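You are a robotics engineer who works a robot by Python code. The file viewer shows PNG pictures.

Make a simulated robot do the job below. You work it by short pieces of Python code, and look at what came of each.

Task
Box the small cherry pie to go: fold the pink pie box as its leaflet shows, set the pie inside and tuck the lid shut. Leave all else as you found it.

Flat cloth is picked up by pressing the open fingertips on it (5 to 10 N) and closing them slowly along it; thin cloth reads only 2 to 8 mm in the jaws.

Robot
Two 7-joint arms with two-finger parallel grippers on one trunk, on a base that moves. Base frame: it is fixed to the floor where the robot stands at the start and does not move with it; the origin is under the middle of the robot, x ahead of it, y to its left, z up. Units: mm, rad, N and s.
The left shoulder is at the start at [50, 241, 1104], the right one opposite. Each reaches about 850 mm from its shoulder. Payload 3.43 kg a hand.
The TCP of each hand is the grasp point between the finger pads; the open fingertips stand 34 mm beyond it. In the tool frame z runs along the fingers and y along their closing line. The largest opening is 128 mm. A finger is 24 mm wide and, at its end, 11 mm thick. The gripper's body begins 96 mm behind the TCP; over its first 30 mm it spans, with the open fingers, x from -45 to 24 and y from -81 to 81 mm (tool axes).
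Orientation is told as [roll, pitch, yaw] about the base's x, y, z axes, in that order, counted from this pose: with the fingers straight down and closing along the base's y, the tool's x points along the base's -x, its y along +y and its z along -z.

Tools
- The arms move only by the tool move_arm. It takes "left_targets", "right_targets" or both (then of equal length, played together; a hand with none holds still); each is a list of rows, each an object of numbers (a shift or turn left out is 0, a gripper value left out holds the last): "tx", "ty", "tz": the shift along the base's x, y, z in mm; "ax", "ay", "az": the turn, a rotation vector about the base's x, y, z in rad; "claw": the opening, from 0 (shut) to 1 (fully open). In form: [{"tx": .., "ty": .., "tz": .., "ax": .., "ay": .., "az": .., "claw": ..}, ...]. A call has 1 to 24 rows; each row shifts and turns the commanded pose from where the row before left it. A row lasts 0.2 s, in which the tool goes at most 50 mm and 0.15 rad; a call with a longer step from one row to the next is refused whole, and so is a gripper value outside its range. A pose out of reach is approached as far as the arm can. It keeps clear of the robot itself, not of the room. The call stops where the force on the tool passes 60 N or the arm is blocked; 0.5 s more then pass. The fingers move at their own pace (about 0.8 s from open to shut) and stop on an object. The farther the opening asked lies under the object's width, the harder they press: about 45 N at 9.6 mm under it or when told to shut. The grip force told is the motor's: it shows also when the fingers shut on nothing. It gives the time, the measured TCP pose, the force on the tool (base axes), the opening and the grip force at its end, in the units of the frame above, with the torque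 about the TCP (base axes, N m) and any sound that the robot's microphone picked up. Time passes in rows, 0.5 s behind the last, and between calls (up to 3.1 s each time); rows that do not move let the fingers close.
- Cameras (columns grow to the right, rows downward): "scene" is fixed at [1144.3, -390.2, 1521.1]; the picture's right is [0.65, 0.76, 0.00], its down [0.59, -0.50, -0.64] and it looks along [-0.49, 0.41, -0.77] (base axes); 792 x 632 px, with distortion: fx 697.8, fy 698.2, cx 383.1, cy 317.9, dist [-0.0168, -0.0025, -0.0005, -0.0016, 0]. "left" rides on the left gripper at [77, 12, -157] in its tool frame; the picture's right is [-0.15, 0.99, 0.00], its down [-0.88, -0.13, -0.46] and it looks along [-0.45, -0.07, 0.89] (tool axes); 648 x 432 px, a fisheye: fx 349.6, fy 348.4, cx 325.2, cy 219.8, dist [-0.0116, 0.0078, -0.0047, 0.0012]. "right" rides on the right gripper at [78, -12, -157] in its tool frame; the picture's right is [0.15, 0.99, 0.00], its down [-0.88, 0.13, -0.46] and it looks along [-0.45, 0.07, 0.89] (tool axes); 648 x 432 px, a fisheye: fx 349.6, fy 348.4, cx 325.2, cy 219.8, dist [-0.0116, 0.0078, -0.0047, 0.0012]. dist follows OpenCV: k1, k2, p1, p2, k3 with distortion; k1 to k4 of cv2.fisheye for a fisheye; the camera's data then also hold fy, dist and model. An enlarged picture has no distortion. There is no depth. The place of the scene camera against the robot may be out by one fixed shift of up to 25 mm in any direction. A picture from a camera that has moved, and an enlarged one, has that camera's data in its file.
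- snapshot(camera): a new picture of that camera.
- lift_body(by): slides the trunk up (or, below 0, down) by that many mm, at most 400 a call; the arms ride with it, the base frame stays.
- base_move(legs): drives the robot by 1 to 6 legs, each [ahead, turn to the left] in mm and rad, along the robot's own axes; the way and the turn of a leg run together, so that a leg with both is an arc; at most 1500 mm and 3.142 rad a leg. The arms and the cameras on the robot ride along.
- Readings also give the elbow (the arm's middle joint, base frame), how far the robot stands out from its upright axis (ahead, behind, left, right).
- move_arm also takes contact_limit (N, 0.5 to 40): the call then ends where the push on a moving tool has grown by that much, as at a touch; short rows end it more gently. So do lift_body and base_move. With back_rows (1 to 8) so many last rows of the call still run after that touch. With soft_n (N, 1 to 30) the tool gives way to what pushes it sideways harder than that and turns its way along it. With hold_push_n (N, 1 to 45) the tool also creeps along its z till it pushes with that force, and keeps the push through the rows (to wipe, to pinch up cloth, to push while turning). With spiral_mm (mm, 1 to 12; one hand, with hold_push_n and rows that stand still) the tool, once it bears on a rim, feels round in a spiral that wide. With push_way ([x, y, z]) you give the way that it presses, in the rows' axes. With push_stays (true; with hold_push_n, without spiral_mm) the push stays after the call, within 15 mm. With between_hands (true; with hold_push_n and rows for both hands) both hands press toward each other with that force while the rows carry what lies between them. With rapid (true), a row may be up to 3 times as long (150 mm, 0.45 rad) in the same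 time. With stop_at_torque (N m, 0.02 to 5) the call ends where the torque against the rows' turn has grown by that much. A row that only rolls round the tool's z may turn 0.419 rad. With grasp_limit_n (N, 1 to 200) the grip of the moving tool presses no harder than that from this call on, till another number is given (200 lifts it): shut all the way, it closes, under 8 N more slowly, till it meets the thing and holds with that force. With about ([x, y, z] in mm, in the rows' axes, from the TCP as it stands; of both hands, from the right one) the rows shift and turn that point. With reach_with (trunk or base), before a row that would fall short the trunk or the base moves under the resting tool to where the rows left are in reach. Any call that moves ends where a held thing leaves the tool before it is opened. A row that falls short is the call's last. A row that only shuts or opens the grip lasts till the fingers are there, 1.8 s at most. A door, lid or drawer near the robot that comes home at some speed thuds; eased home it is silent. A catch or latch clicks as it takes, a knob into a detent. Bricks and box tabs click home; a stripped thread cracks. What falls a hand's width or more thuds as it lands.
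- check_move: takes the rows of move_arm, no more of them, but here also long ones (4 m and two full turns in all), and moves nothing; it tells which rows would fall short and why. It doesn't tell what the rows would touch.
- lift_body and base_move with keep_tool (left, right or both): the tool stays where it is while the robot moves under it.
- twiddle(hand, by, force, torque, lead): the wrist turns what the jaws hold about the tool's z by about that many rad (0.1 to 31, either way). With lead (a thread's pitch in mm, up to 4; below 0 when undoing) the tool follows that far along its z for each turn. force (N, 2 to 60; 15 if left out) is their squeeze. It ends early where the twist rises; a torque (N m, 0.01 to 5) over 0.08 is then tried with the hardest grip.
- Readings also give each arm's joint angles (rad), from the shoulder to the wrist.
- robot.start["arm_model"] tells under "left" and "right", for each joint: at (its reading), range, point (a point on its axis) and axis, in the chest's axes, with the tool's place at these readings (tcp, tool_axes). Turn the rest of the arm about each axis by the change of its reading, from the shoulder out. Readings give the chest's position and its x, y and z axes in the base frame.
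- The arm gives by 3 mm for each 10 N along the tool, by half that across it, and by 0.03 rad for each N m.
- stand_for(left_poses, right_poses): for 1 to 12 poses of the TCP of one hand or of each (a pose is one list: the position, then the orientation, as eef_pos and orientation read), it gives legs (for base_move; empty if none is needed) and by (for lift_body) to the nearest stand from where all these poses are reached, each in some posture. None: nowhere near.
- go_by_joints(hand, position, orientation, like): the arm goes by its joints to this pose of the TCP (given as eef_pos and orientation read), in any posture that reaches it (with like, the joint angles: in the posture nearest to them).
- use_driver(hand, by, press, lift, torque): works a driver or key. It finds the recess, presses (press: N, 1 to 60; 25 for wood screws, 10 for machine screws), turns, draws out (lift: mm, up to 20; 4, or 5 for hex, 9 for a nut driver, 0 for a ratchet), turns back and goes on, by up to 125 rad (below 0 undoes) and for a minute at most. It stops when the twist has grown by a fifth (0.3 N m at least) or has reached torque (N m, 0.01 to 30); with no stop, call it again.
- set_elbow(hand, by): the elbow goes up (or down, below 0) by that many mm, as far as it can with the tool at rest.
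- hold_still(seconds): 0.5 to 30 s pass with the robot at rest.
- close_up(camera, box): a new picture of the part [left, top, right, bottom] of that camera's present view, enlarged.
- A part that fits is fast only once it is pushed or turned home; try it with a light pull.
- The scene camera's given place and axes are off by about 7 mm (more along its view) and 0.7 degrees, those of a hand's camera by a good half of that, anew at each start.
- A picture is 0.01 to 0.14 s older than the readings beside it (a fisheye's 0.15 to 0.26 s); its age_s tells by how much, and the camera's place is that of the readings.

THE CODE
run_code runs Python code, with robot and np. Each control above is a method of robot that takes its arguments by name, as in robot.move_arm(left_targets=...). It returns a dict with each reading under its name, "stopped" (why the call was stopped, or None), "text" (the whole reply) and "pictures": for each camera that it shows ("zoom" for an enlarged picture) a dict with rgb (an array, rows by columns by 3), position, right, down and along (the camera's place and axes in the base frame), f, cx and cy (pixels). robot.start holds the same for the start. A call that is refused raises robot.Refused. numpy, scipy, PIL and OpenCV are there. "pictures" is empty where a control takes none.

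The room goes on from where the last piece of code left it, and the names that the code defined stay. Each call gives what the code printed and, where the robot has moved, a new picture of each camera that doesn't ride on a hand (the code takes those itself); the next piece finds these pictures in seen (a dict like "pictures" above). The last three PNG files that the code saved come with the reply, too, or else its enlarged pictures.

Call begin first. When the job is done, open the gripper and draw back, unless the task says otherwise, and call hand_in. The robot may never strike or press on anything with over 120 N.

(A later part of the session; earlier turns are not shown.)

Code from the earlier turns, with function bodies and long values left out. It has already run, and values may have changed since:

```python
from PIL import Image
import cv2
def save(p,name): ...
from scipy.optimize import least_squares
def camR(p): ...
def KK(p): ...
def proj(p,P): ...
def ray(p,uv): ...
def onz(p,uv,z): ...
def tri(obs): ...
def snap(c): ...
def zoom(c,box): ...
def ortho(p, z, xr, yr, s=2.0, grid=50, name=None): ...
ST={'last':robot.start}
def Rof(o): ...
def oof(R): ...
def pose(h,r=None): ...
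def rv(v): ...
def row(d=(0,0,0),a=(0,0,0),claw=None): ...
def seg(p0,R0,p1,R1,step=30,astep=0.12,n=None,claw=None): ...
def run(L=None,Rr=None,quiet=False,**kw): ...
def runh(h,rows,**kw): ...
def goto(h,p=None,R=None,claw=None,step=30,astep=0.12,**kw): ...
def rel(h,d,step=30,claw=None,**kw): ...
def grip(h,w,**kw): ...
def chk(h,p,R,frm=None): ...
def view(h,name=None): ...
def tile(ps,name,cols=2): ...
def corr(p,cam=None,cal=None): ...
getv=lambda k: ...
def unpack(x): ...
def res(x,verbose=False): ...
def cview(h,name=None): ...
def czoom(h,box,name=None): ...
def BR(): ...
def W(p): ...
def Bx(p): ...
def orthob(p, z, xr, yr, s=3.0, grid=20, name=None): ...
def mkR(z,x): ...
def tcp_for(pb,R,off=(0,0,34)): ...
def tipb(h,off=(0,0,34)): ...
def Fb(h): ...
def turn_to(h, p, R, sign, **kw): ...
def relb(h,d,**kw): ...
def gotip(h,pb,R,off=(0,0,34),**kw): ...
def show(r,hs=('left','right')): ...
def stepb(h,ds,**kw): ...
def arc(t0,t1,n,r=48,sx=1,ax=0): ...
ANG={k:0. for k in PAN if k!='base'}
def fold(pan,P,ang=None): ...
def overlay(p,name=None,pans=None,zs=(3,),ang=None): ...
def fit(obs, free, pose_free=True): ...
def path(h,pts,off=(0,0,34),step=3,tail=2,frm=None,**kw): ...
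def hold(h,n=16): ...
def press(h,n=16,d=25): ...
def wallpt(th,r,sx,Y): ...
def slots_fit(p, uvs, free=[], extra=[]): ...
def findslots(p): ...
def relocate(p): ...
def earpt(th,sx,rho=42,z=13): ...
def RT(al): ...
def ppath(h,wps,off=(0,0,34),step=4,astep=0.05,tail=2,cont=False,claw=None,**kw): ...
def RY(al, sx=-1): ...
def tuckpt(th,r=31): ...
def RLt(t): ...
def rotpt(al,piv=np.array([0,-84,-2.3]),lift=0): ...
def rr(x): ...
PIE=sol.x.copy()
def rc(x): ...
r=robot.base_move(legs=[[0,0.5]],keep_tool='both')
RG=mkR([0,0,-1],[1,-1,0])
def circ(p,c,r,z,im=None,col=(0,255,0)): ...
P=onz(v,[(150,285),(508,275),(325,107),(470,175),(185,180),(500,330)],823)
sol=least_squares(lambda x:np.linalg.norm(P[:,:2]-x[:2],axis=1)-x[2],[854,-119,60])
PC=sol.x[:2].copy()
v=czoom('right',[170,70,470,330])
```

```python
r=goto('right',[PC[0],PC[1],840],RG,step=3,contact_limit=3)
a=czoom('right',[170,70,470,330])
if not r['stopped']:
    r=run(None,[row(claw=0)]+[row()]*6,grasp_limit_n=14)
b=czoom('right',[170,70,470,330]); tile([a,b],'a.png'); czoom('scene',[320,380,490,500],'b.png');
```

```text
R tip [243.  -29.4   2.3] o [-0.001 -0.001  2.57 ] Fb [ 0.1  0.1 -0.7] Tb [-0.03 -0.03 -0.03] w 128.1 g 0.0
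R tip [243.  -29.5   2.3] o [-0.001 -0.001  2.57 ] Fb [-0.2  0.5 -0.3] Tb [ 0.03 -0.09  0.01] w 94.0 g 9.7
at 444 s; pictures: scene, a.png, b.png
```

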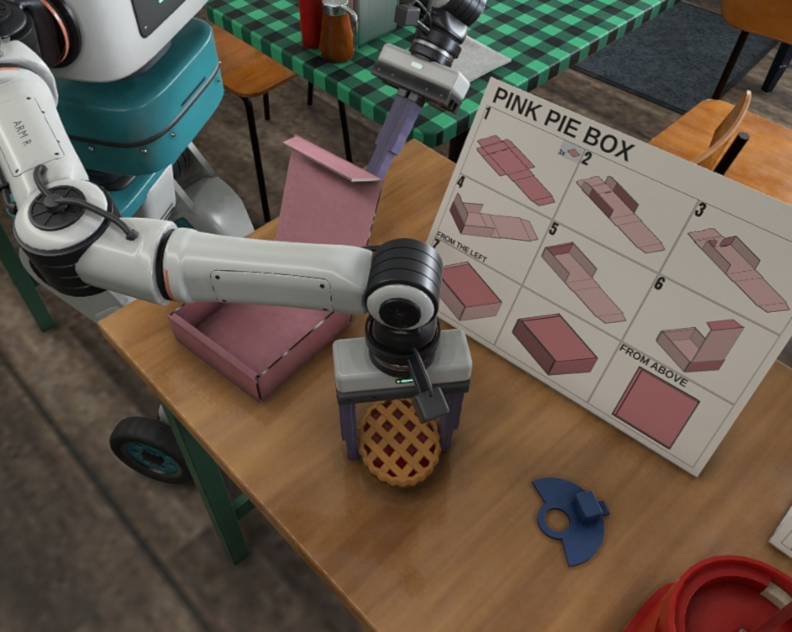

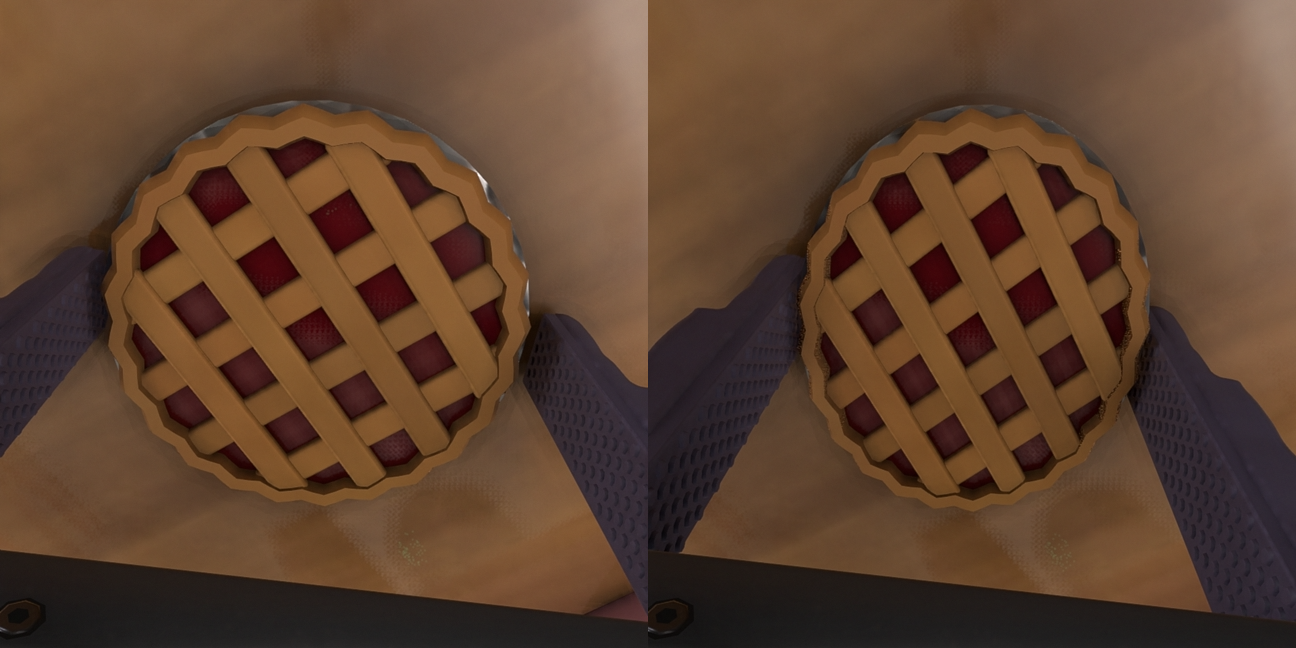

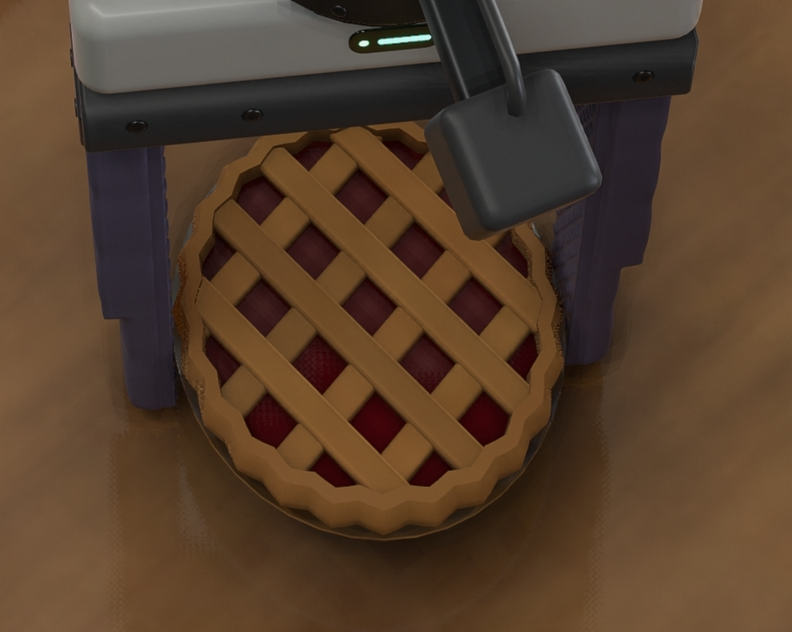

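```python
r=run(None,[row(claw=1)]+[row()]*5)
b=czoom('right',[170,70,470,330],'a.png'); czoom('scene',[320,380,490,500],'b.png');
```

```text
R tip [243.  -29.8   2.3] o [-0.001  0.001  2.57 ] Fb [ 0.3  0.3 -1.1] Tb [-0.02  0.    0.  ] w 127.4 g 0.1
at 446 s; pictures: scene, a.png, b.png
```

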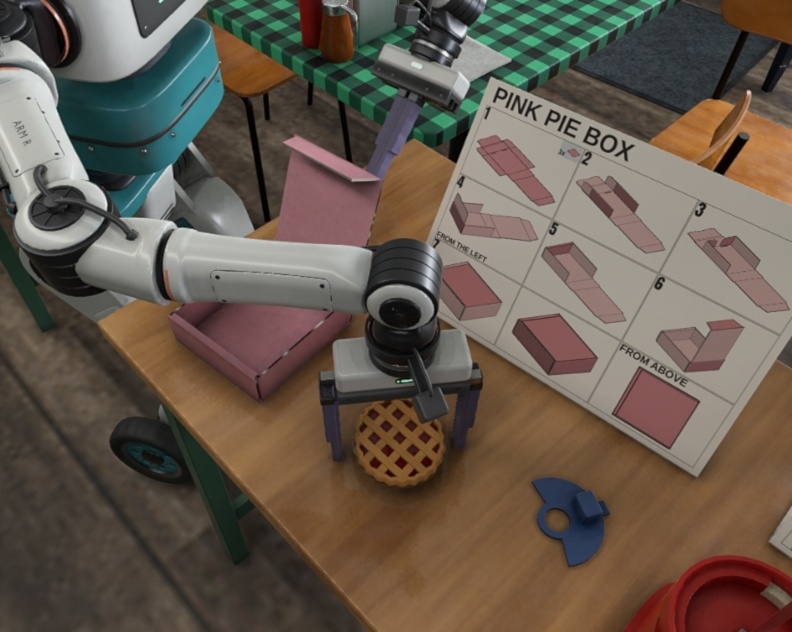

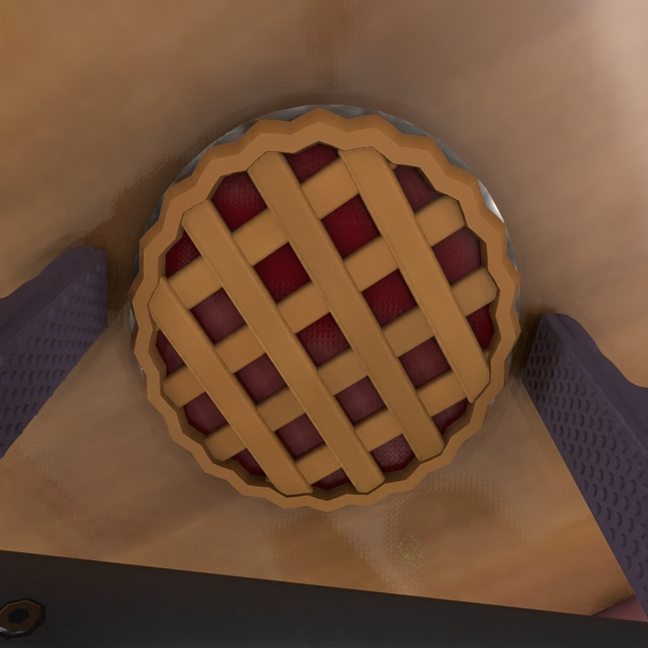

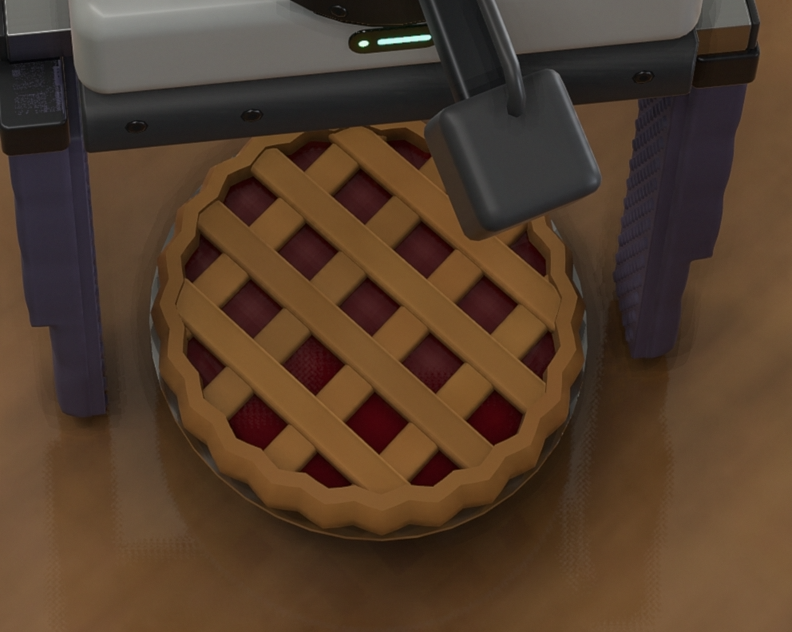

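```python
a=czoom('right',[170,70,470,330])
r=robot.hold_still(seconds=10); show(r,['right'])
b=czoom('right',[170,70,470,330]); tile([a,b],'a.png'); czoom('scene',[320,380,490,500],'b.png');
```

```text
R tip [243.  -29.7   2.3] o [-0.001  0.001  2.57 ] Fb [-0.6  1.2 -1.4] Tb [-0.04 -0.04 -0.02] w 127.4 g 0.0
at 456 s; pictures: scene, a.png, b.png
```

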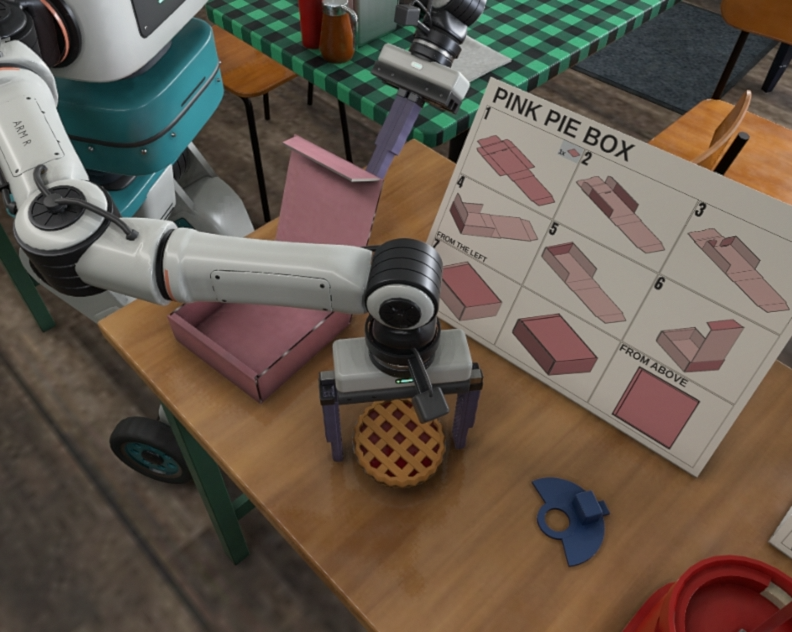

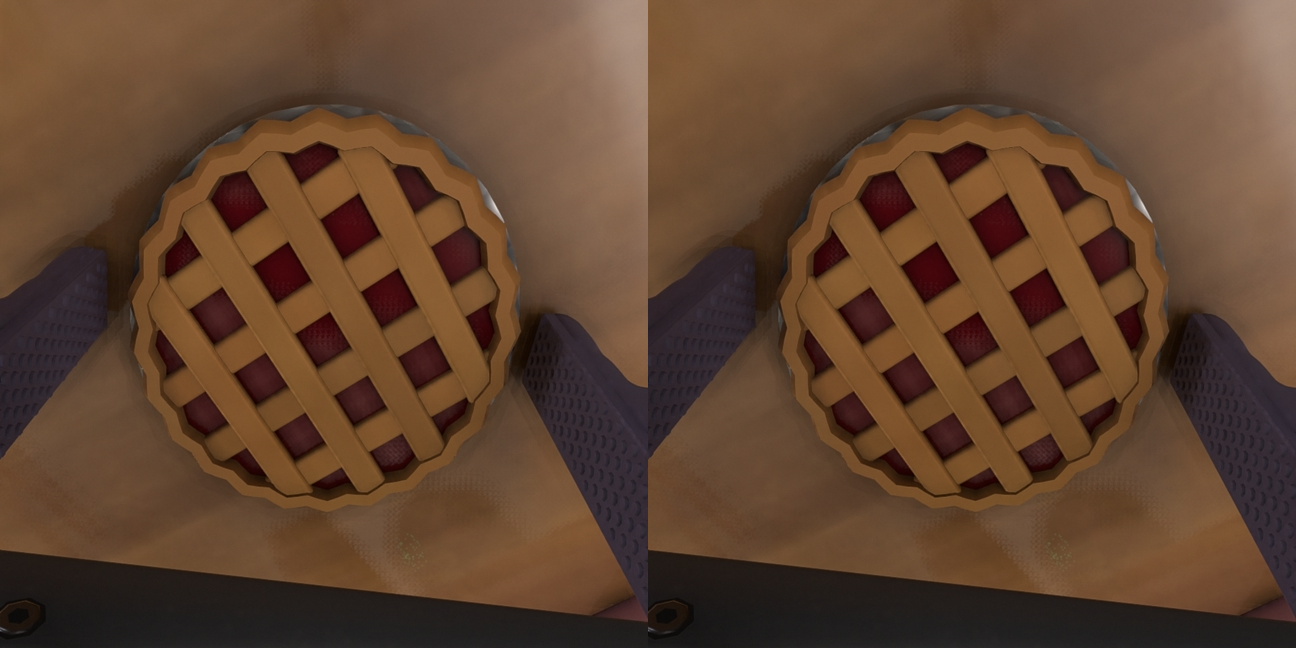

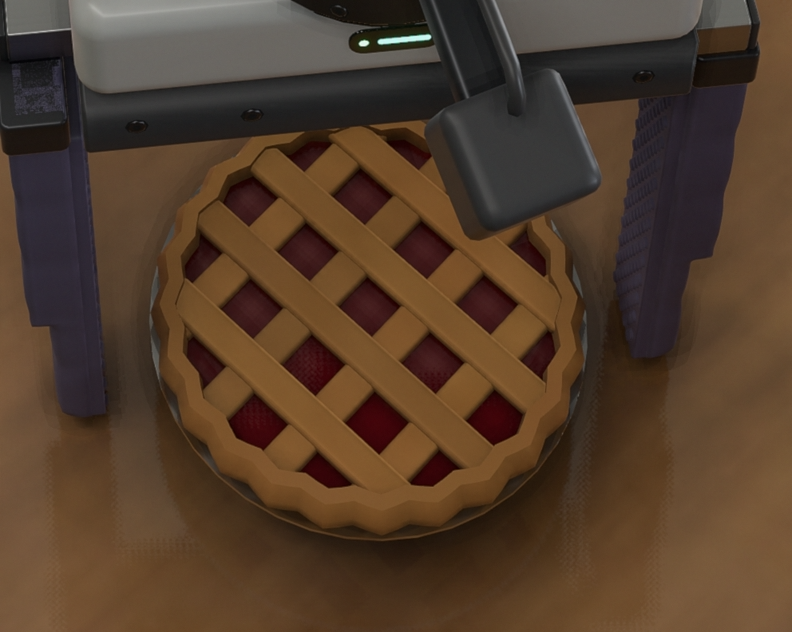

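```python
r=run(None,[row(claw=112/128)]+[row()]*4,grasp_limit_n=6)
r=run(None,[row(claw=108/128)]+[row()]*4,grasp_limit_n=6)
if r['right_gripper_width']>100 and r['right_grasp_force']<3:
    r=run(None,[row(claw=104/128)]+[row()]*4,grasp_limit_n=6)
if r['right_gripper_width']<100: r=run(None,[row(claw=1)]+[row()]*3)
b=czoom('right',[170,70,470,330],'a.png');
```

```text
R tip [243.  -29.7   2.3] o [-0.001  0.001  2.57 ] Fb [0.4 0.6 0.3] Tb [ 0.    0.01 -0.01] w 111.5 g 0.0
R tip [243.  -29.7   2.3] o [-0.001  0.001  2.57 ] Fb [-0.4  0.9 -0.8] Tb [ 0.01  0.04 -0.04] w 109.7 g 0.1
R tip [243.  -29.7   2.3] o [-0.001  0.001  2.57 ] Fb [0.7 0.9 0.2] Tb [-0.01 -0.03  0.02] w 103.7 g 2.2
  STOPPED: stopped in row 4 (right hand): the held thing left the tool; the commanded pose is now the measured one
at 461 s; pictures: scene, a.png
```

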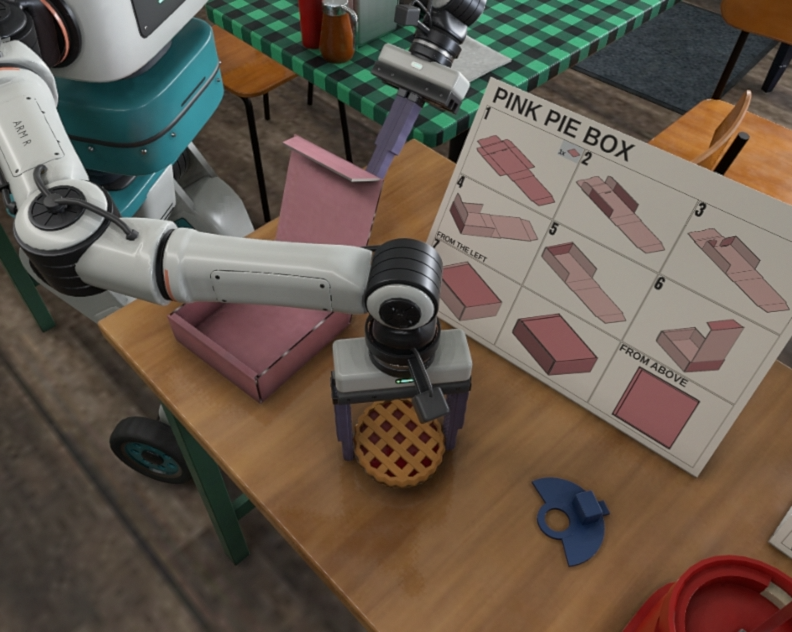

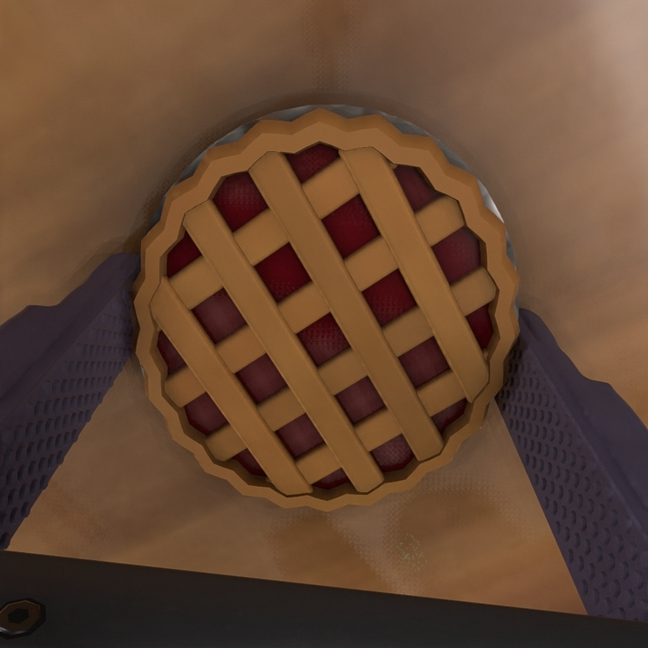

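```python
r=run(None,[row(claw=100.8/128)]+[row()]*4,grasp_limit_n=6)
if r['right_gripper_width']<99: r=run(None,[row(claw=1)]+[row()]*3)
else:
    r=robot.hold_still(seconds=1); f0=r['right_mean force'] if 'right_mean force' in r else r['right_ft_force']; show(r,['right'])
    stepb('right',[(0,0,1.2)]*6+[(0,0,0)]*2)
    r=robot.hold_still(seconds=1); show(r,['right']); print(f0,r.get('right_mean force'))
b=czoom('right',[170,70,470,330],'a.png'); czoom('scene',[320,380,490,500],'b.png');
```

```text
R tip [243.  -29.7   2.3] o [-0.001  0.001  2.57 ] Fb [0.1 0.3 1.2] Tb [ 0.01 -0.03  0.  ] w 93.6 g 0.4
  STOPPED: stopped in row 5 (right hand): the held thing left the tool; the commanded pose is now the measured one
R tip [243.  -29.7   2.3] o [-0.001  0.001  2.57 ] Fb [-0.5  0.5  0.1] Tb [0.01 0.01 0.04] w 128.1 g 0.1
at 465 s; pictures: scene, a.png, b.png
```

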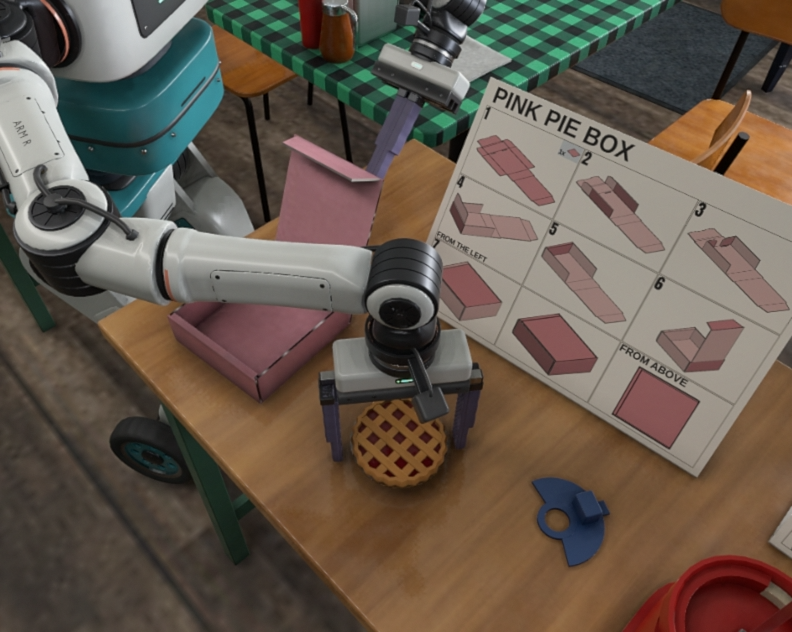

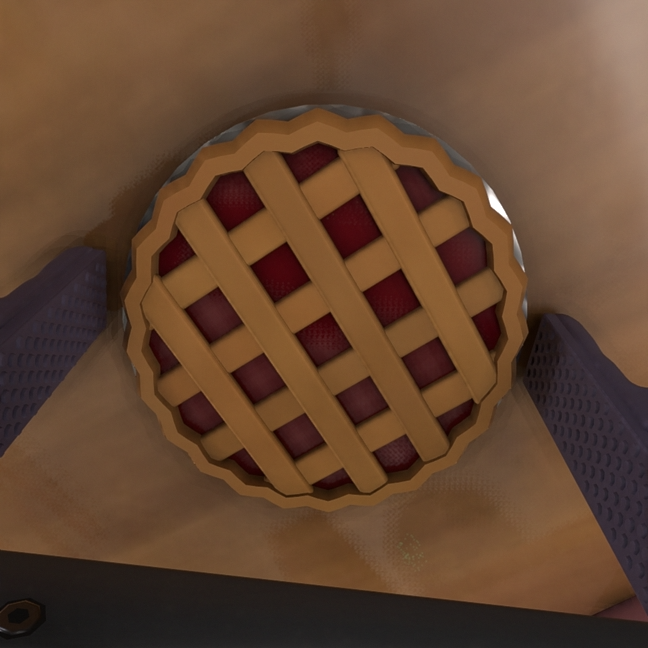

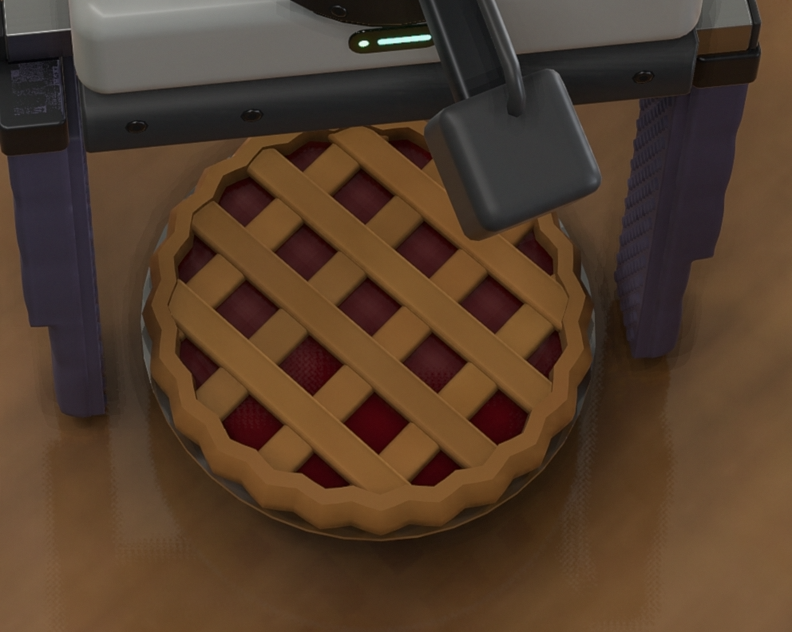

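```python
r=run(None,[row(claw=0)],grasp_limit_n=4)
for i in range(6):
    if r['right_gripper_width']<99:
        r=run(None,[row(claw=1)]+[row()]*3); break
    w0=r['right_gripper_width']
    r=run(None,[row()])
    if abs(r['right_gripper_width']-w0)<0.15: break
b=czoom('right',[170,70,470,330],'a.png');
```

```text
R tip [243.  -29.8   2.4] o [-0.001  0.001  2.568] Fb [ 0.3 -0.3  0.2] Tb [ 0.03 -0.01  0.  ] w 104.8 g 6.3
R tip [243.  -29.8   2.4] o [-0.001  0.001  2.568] Fb [-0.3 -0.3 -0.4] Tb [ 0.02 -0.02  0.02] w 101.1 g 6.6
R tip [243.  -29.8   2.4] o [-0.001  0.001  2.568] Fb [-0.9 -0.6  0.7] Tb [0.   0.01 0.01] w 100.3 g 3.5
R tip [243.  -29.8   2.4] o [-0.001  0.001  2.568] Fb [-0.   0.3 -0.4] Tb [0. 0. 0.] w 100.0 g 2.9
R tip [243.  -29.8   2.4] o [-0.001  0.001  2.568] Fb [0.3 1.2 0.1] Tb [-0.   -0.02  0.04] w 100.0 g 3.2
at 468 s; pictures: scene, a.png
```

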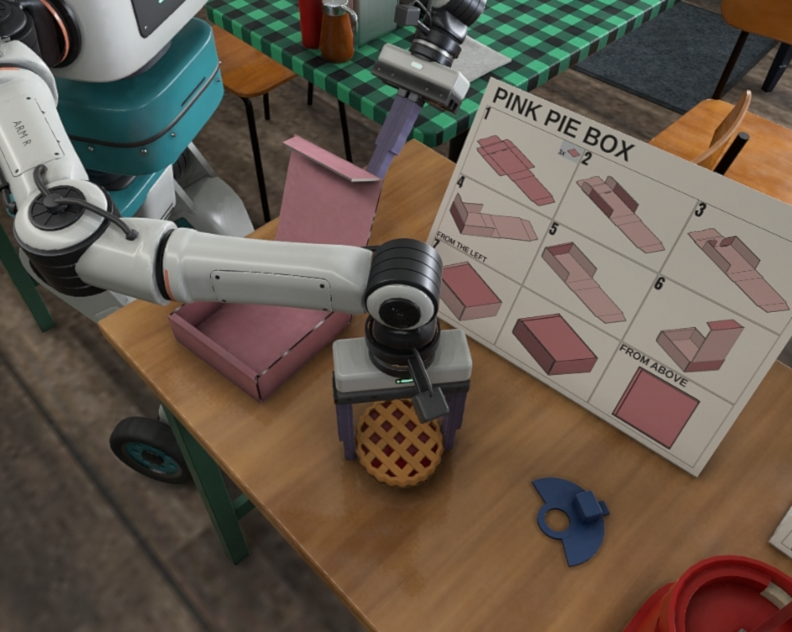

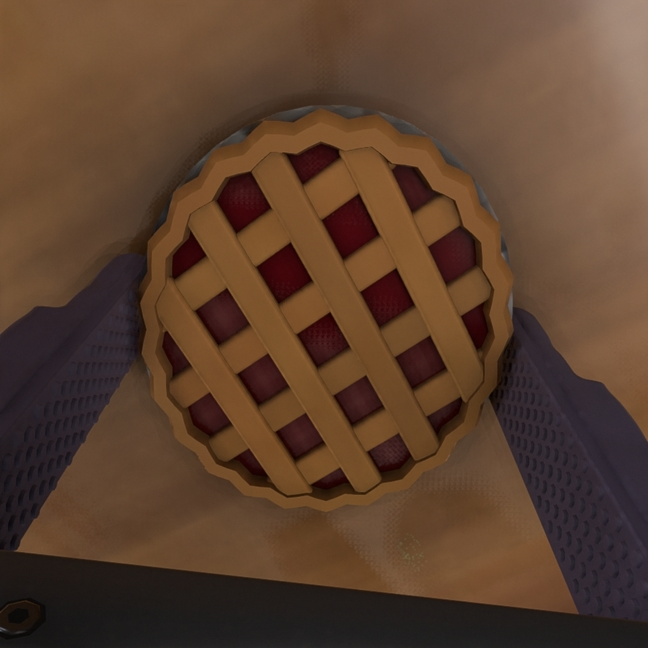

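```python
r=run(None,[row()]*5); f0=r.get('right_mean force')
stepb('right',[(0,0,1.2)]*6)
r=run(None,[row()]*6); print(f0,r.get('right_mean force'))
b=czoom('right',[170,70,470,330],'a.png'); czoom('scene',[320,380,490,500],'b.png');
```

```text
R tip [243.1 -29.8   2.4] o [-0.001  0.001  2.568] Fb [0.4 0.  0. ] Tb [-0.07 -0.    0.02] w 100.0 g 2.8
R tip [244.  -28.4   9.4] o [-0.001 -0.001  2.568] Fb [ 0.5 -0.  -1.9] Tb [0.05 0.03 0.02] w 100.3 g 2.4
R tip [244.  -28.6   9.3] o [-0.001 -0.001  2.568] Fb [-0.6 -0.5 -2.2] Tb [-0.    0.03 -0.02] w 100.3 g 2.6
[-0.17, 0.04, 0.13] [0.28, 0.2, -2.25]
at 472 s; pictures: scene, a.png, b.png
```

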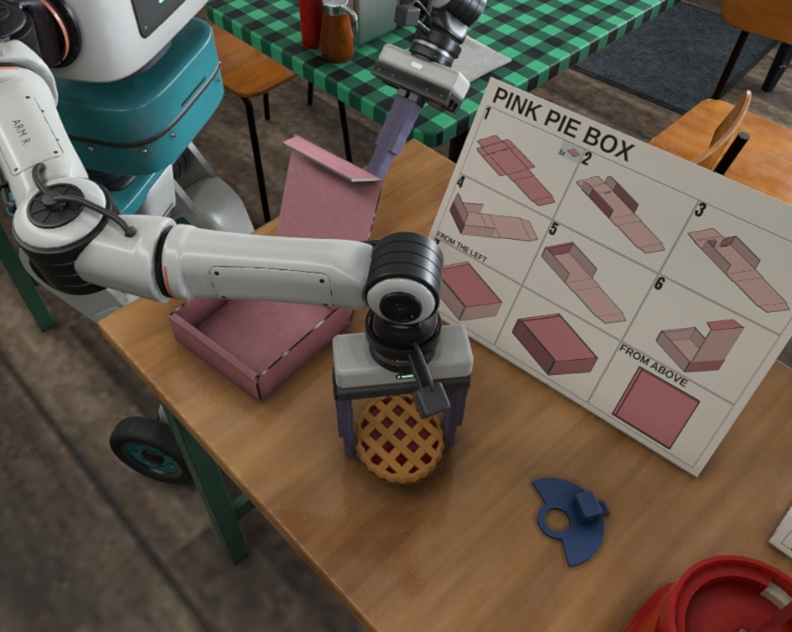

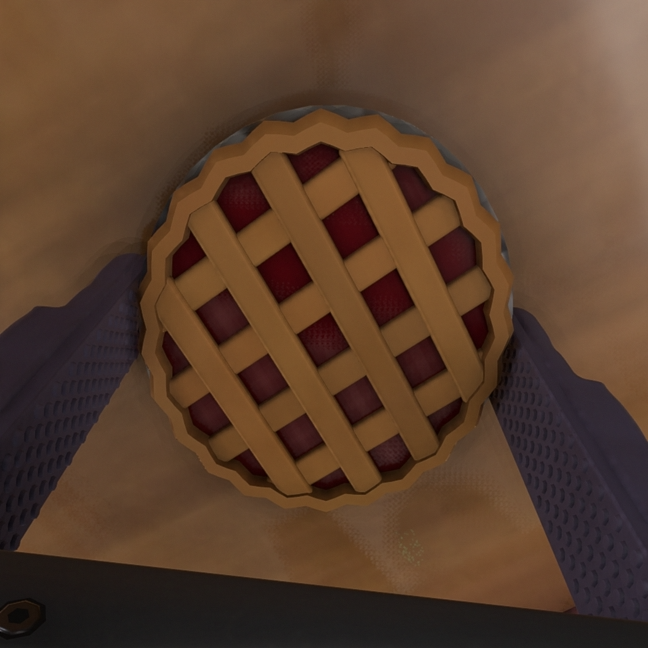

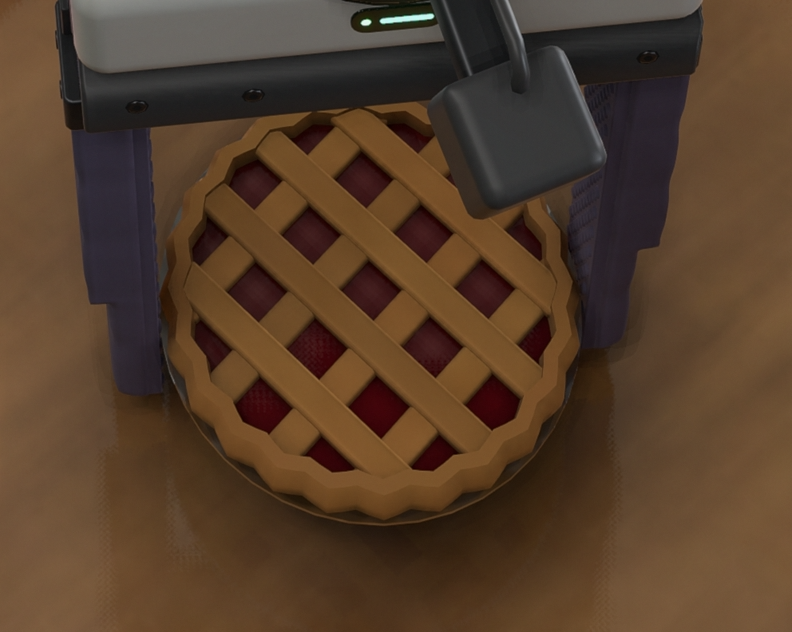

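```python
r=path('right',[[175,-5,20]],step=6,tail=0)
if not r['stopped']: r=path('right',[[165,0,64]],step=5,tail=0)
a=czoom('right',[170,70,470,330])
if not r['stopped']: r=path('right',[[160,0,64],[0,8,64]],step=7,tail=2)
b=cview('right'); tile([a['rgb'],overlay(b,pans=['base','f','sf','sn','b'])],'a.png'); s=czoom('scene',[160,200,400,410],'b.png')
```

```text
R tip [174.9  -4.8  20.7] o [-0.001  0.001  2.568] Fb [ 0.3 -0.8 -1.7] Tb [ 0.02 -0.    0.01] w 100.2 g 3.4
R tip [163.4  -0.6  64.7] o [-0.001 -0.001  2.568] Fb [-0.4  0.8 -2.6] Tb [ 0.01 -0.    0.01] w 100.2 g 2.7
R tip [ 1.   8.6 61.4] o [-0.001 -0.001  2.568] Fb [-0.2 -0.5 -2.1] Tb [ 0.    0.02 -0.01] w 100.2 g 3.2
at 483 s; pictures: scene, a.png, b.png
```

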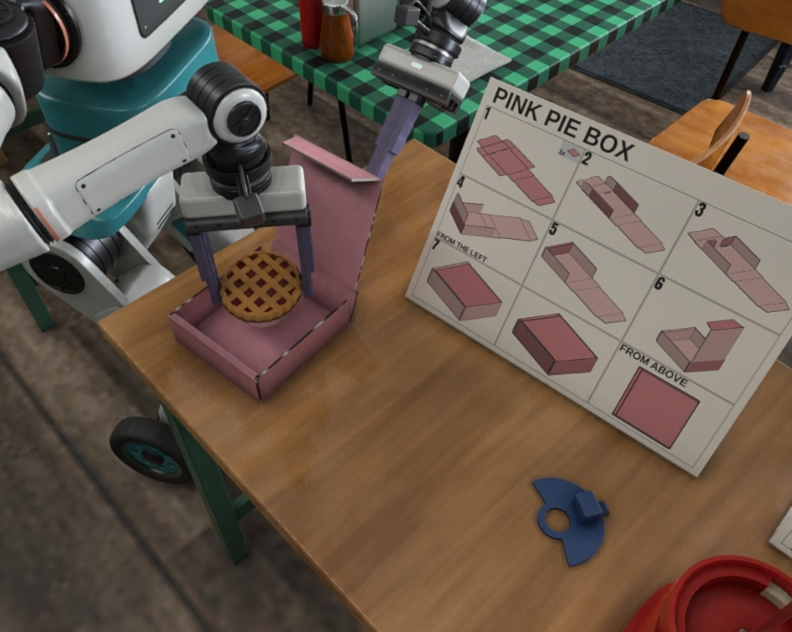

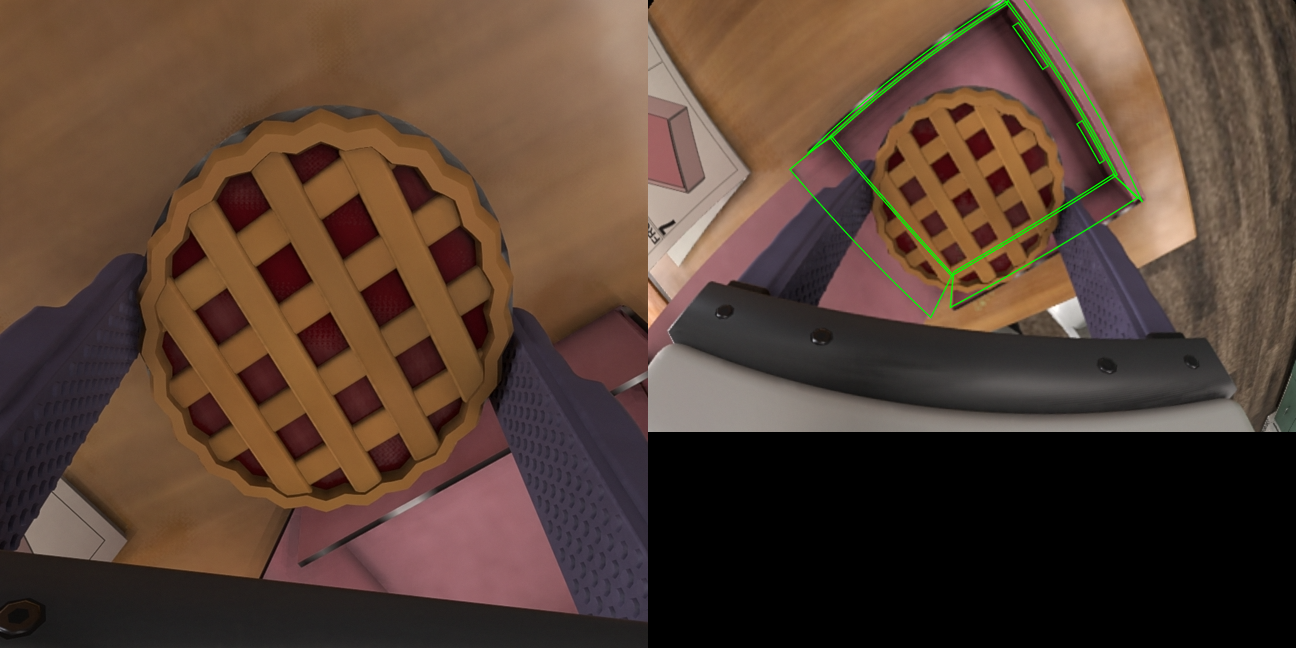

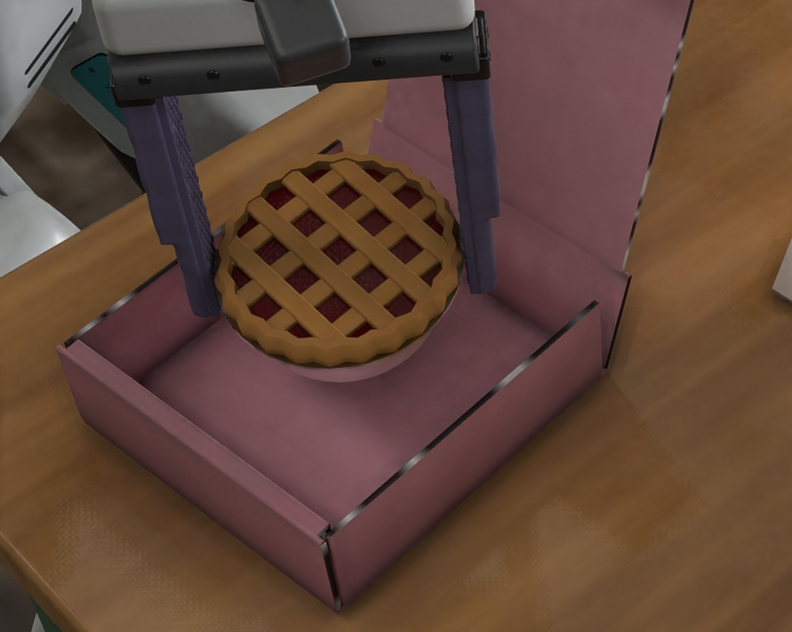

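```python
path('right',[[0,9,14]],step=5,tail=1)
for i in range(8):
    stepb('right',[(0,0,-0.8)]*2+[(0,0,0)]*3,quiet=True); f=ST['last'].get('right_mean force'); print(tipb('right').round(1),f)
    if f[2]>-0.6: break
czoom('scene',[160,200,400,410],'b.png');
```

```text
R tip [-0.5  8.3 16.7] o [-0.001 -0.001  2.568] Fb [-0.  -0.2 -2.6] Tb [0.   0.01 0.02] w 100.4 g 3.3
[-1.   7.8 14.9] [-0.09, 0.29, -2.46]
[-0.8  7.8 12.1] [0.16, 0.29, -2.58]
[-1.9  9.3 11.1] [0.32, 0.13, -2.57]
[-0.3  8.1  9.7] [-0.08, 0.35, -2.8]
[-1.8  9.1  6.4] [0.0, -0.01, -2.21]
[-1.1  9.2  6.6] [0.04, 0.07, -2.2]
[-1.2  8.9  5.4] [0.44, -0.25, -0.68]
[-1.3  9.   5.3] [0.06, -0.67, 2.76]
at 495 s; pictures: scene, b.png
```

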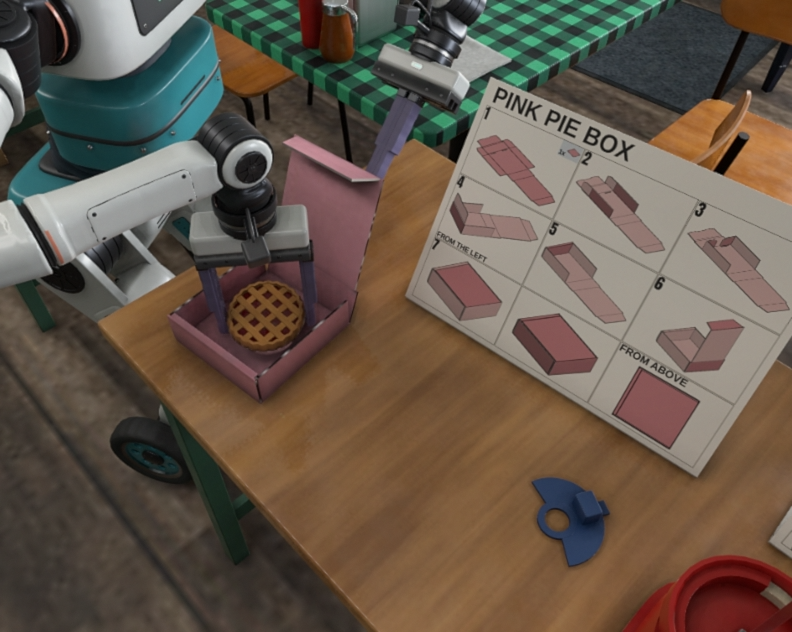

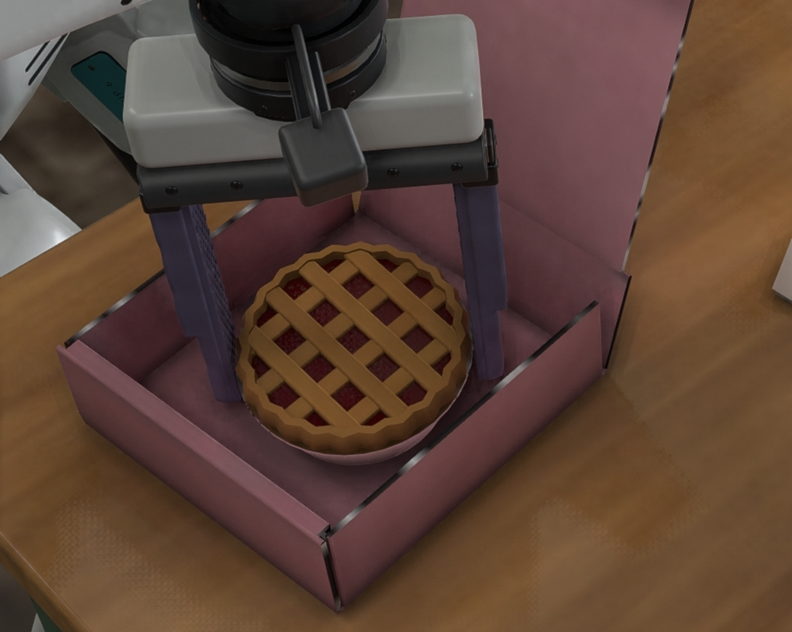

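```python
stepb('right',[(0,0,0.8)]+[(0,0,0)],quiet=True)
r=run(None,[row(claw=1)]+[row()]*4,grasp_limit_n=200)
a=czoom('right',[170,70,470,330],'a.png')
relb('right',[0,0,75],step=6)
b=cview('right'); ANG['b']=66.5
orthob(b,23,(-100,100),(-110,130),3.5,name='b.png'); czoom('scene',[160,200,400,410],'c.png');
```

```text
R tip [-1.5  8.9  5.4] o [-0.001 -0.001  2.57 ] Fb [0.6 0.1 0. ] Tb [ 0.03  0.03 -0.01] w 127.9 g 0.0
R tip [-1.8  9.2 80. ] o [-0.001 -0.001  2.57 ] Fb [ 0.3 -1.4 -0.4] Tb [-0.02  0.02 -0.03] w 127.9 g 0.0
at 500 s; pictures: scene, a.png, b.png, c.png
```

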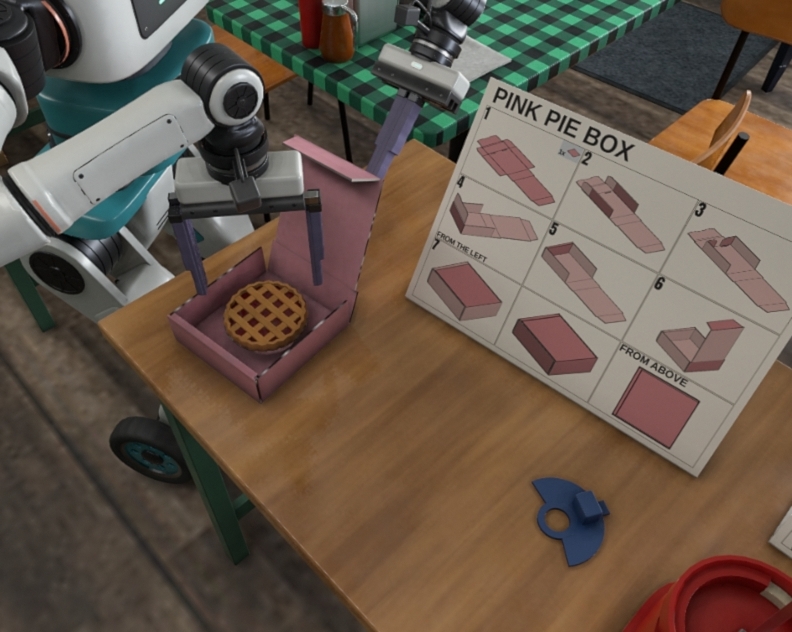

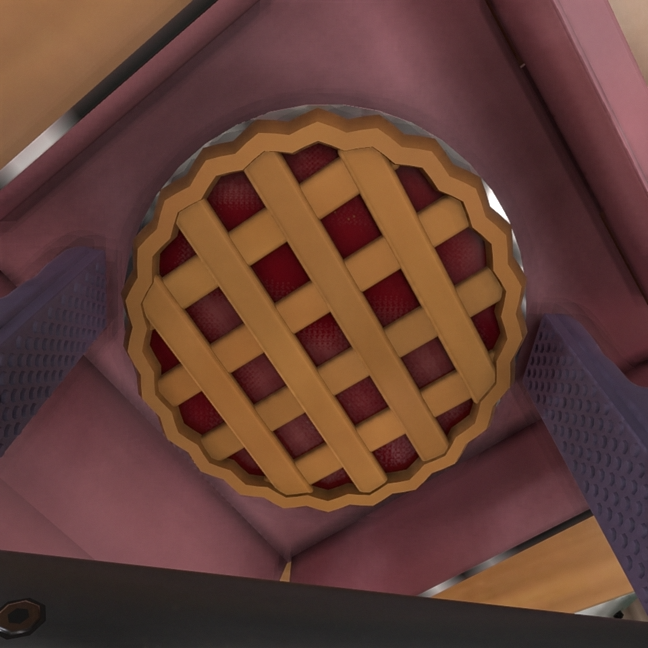

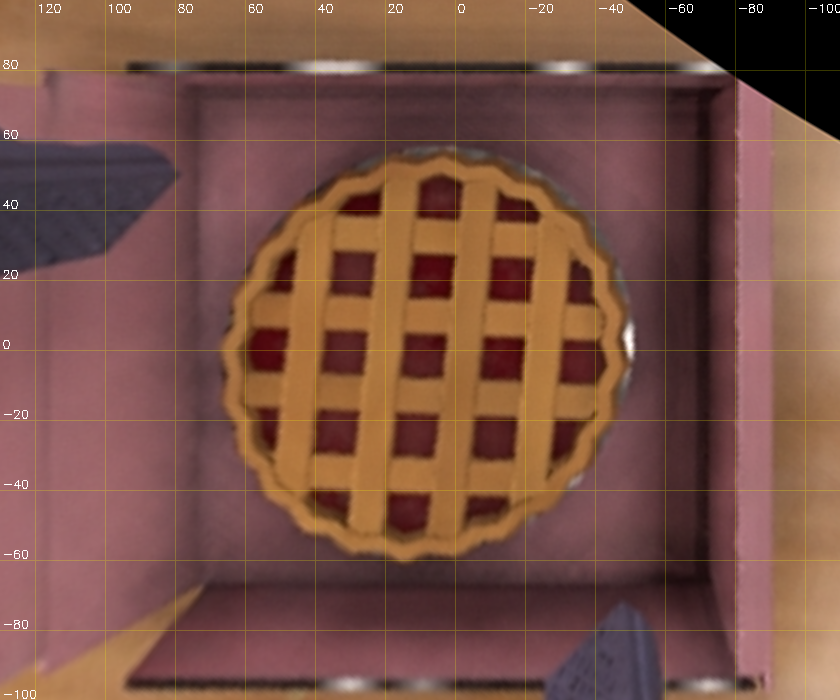

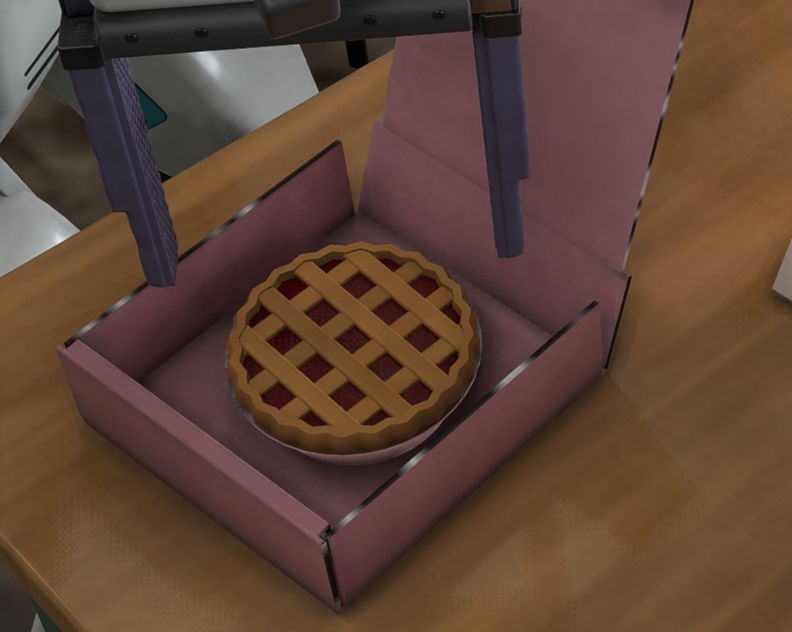

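```python
def RF2(t): 
    t=np.radians(t); return mkR([0,np.sin(t),-np.cos(t)],[0,-1,0])
gotip('right',[20,-110,90],mkR([0,0,-1],[0.3,-1,0]),claw=0,step=15)
r=robot.base_move(legs=[[0,-0.5]],keep_tool='both'); show(r); print(r['robot x, y, heading'])
gotip('right',[0,-115,75],RF2(0),claw=1,step=15); stepb('right',[(0,0,0)]*2,quiet=True)
d=czoom('right',[170,90,470,350]); p=cview('left')
tile([d['rgb'],overlay(d,pans=['f','s','sf','sn'],zs=(0,))],'a.png'); overlay(p,'b.png',pans=['b','l'],zs=(0,));
```

```text
R tip [  20.5 -108.8   89.9] o [ 0.    -0.005  2.069] Fb [0.2 0.6 0.3] Tb [-0.01  0.04  0.03] w 0.0 g 34.8
L tip [-30.6 264.7  69.2] o [0.007 0.786 1.785] Fb [-0.4  0.4 -0.4] Tb [-0.01  0.02 -0.01] w 0.0 g 24.8
R tip [  18.9 -109.9   88.8] o [-0.003  0.     2.066] Fb [-0.  -0.6  0.5] Tb [ 0.05 -0.   -0.05] w 0.0 g 34.9
[131.7, -90.8, 0.103]
R tip [   0.6 -115.1   76.5] o [-0.001 -0.001  1.782] Fb [0.3 0.  0.6] Tb [-0.01  0.    0.02] w 127.9 g 0.1
at 509 s; pictures: scene, a.png, b.png
```

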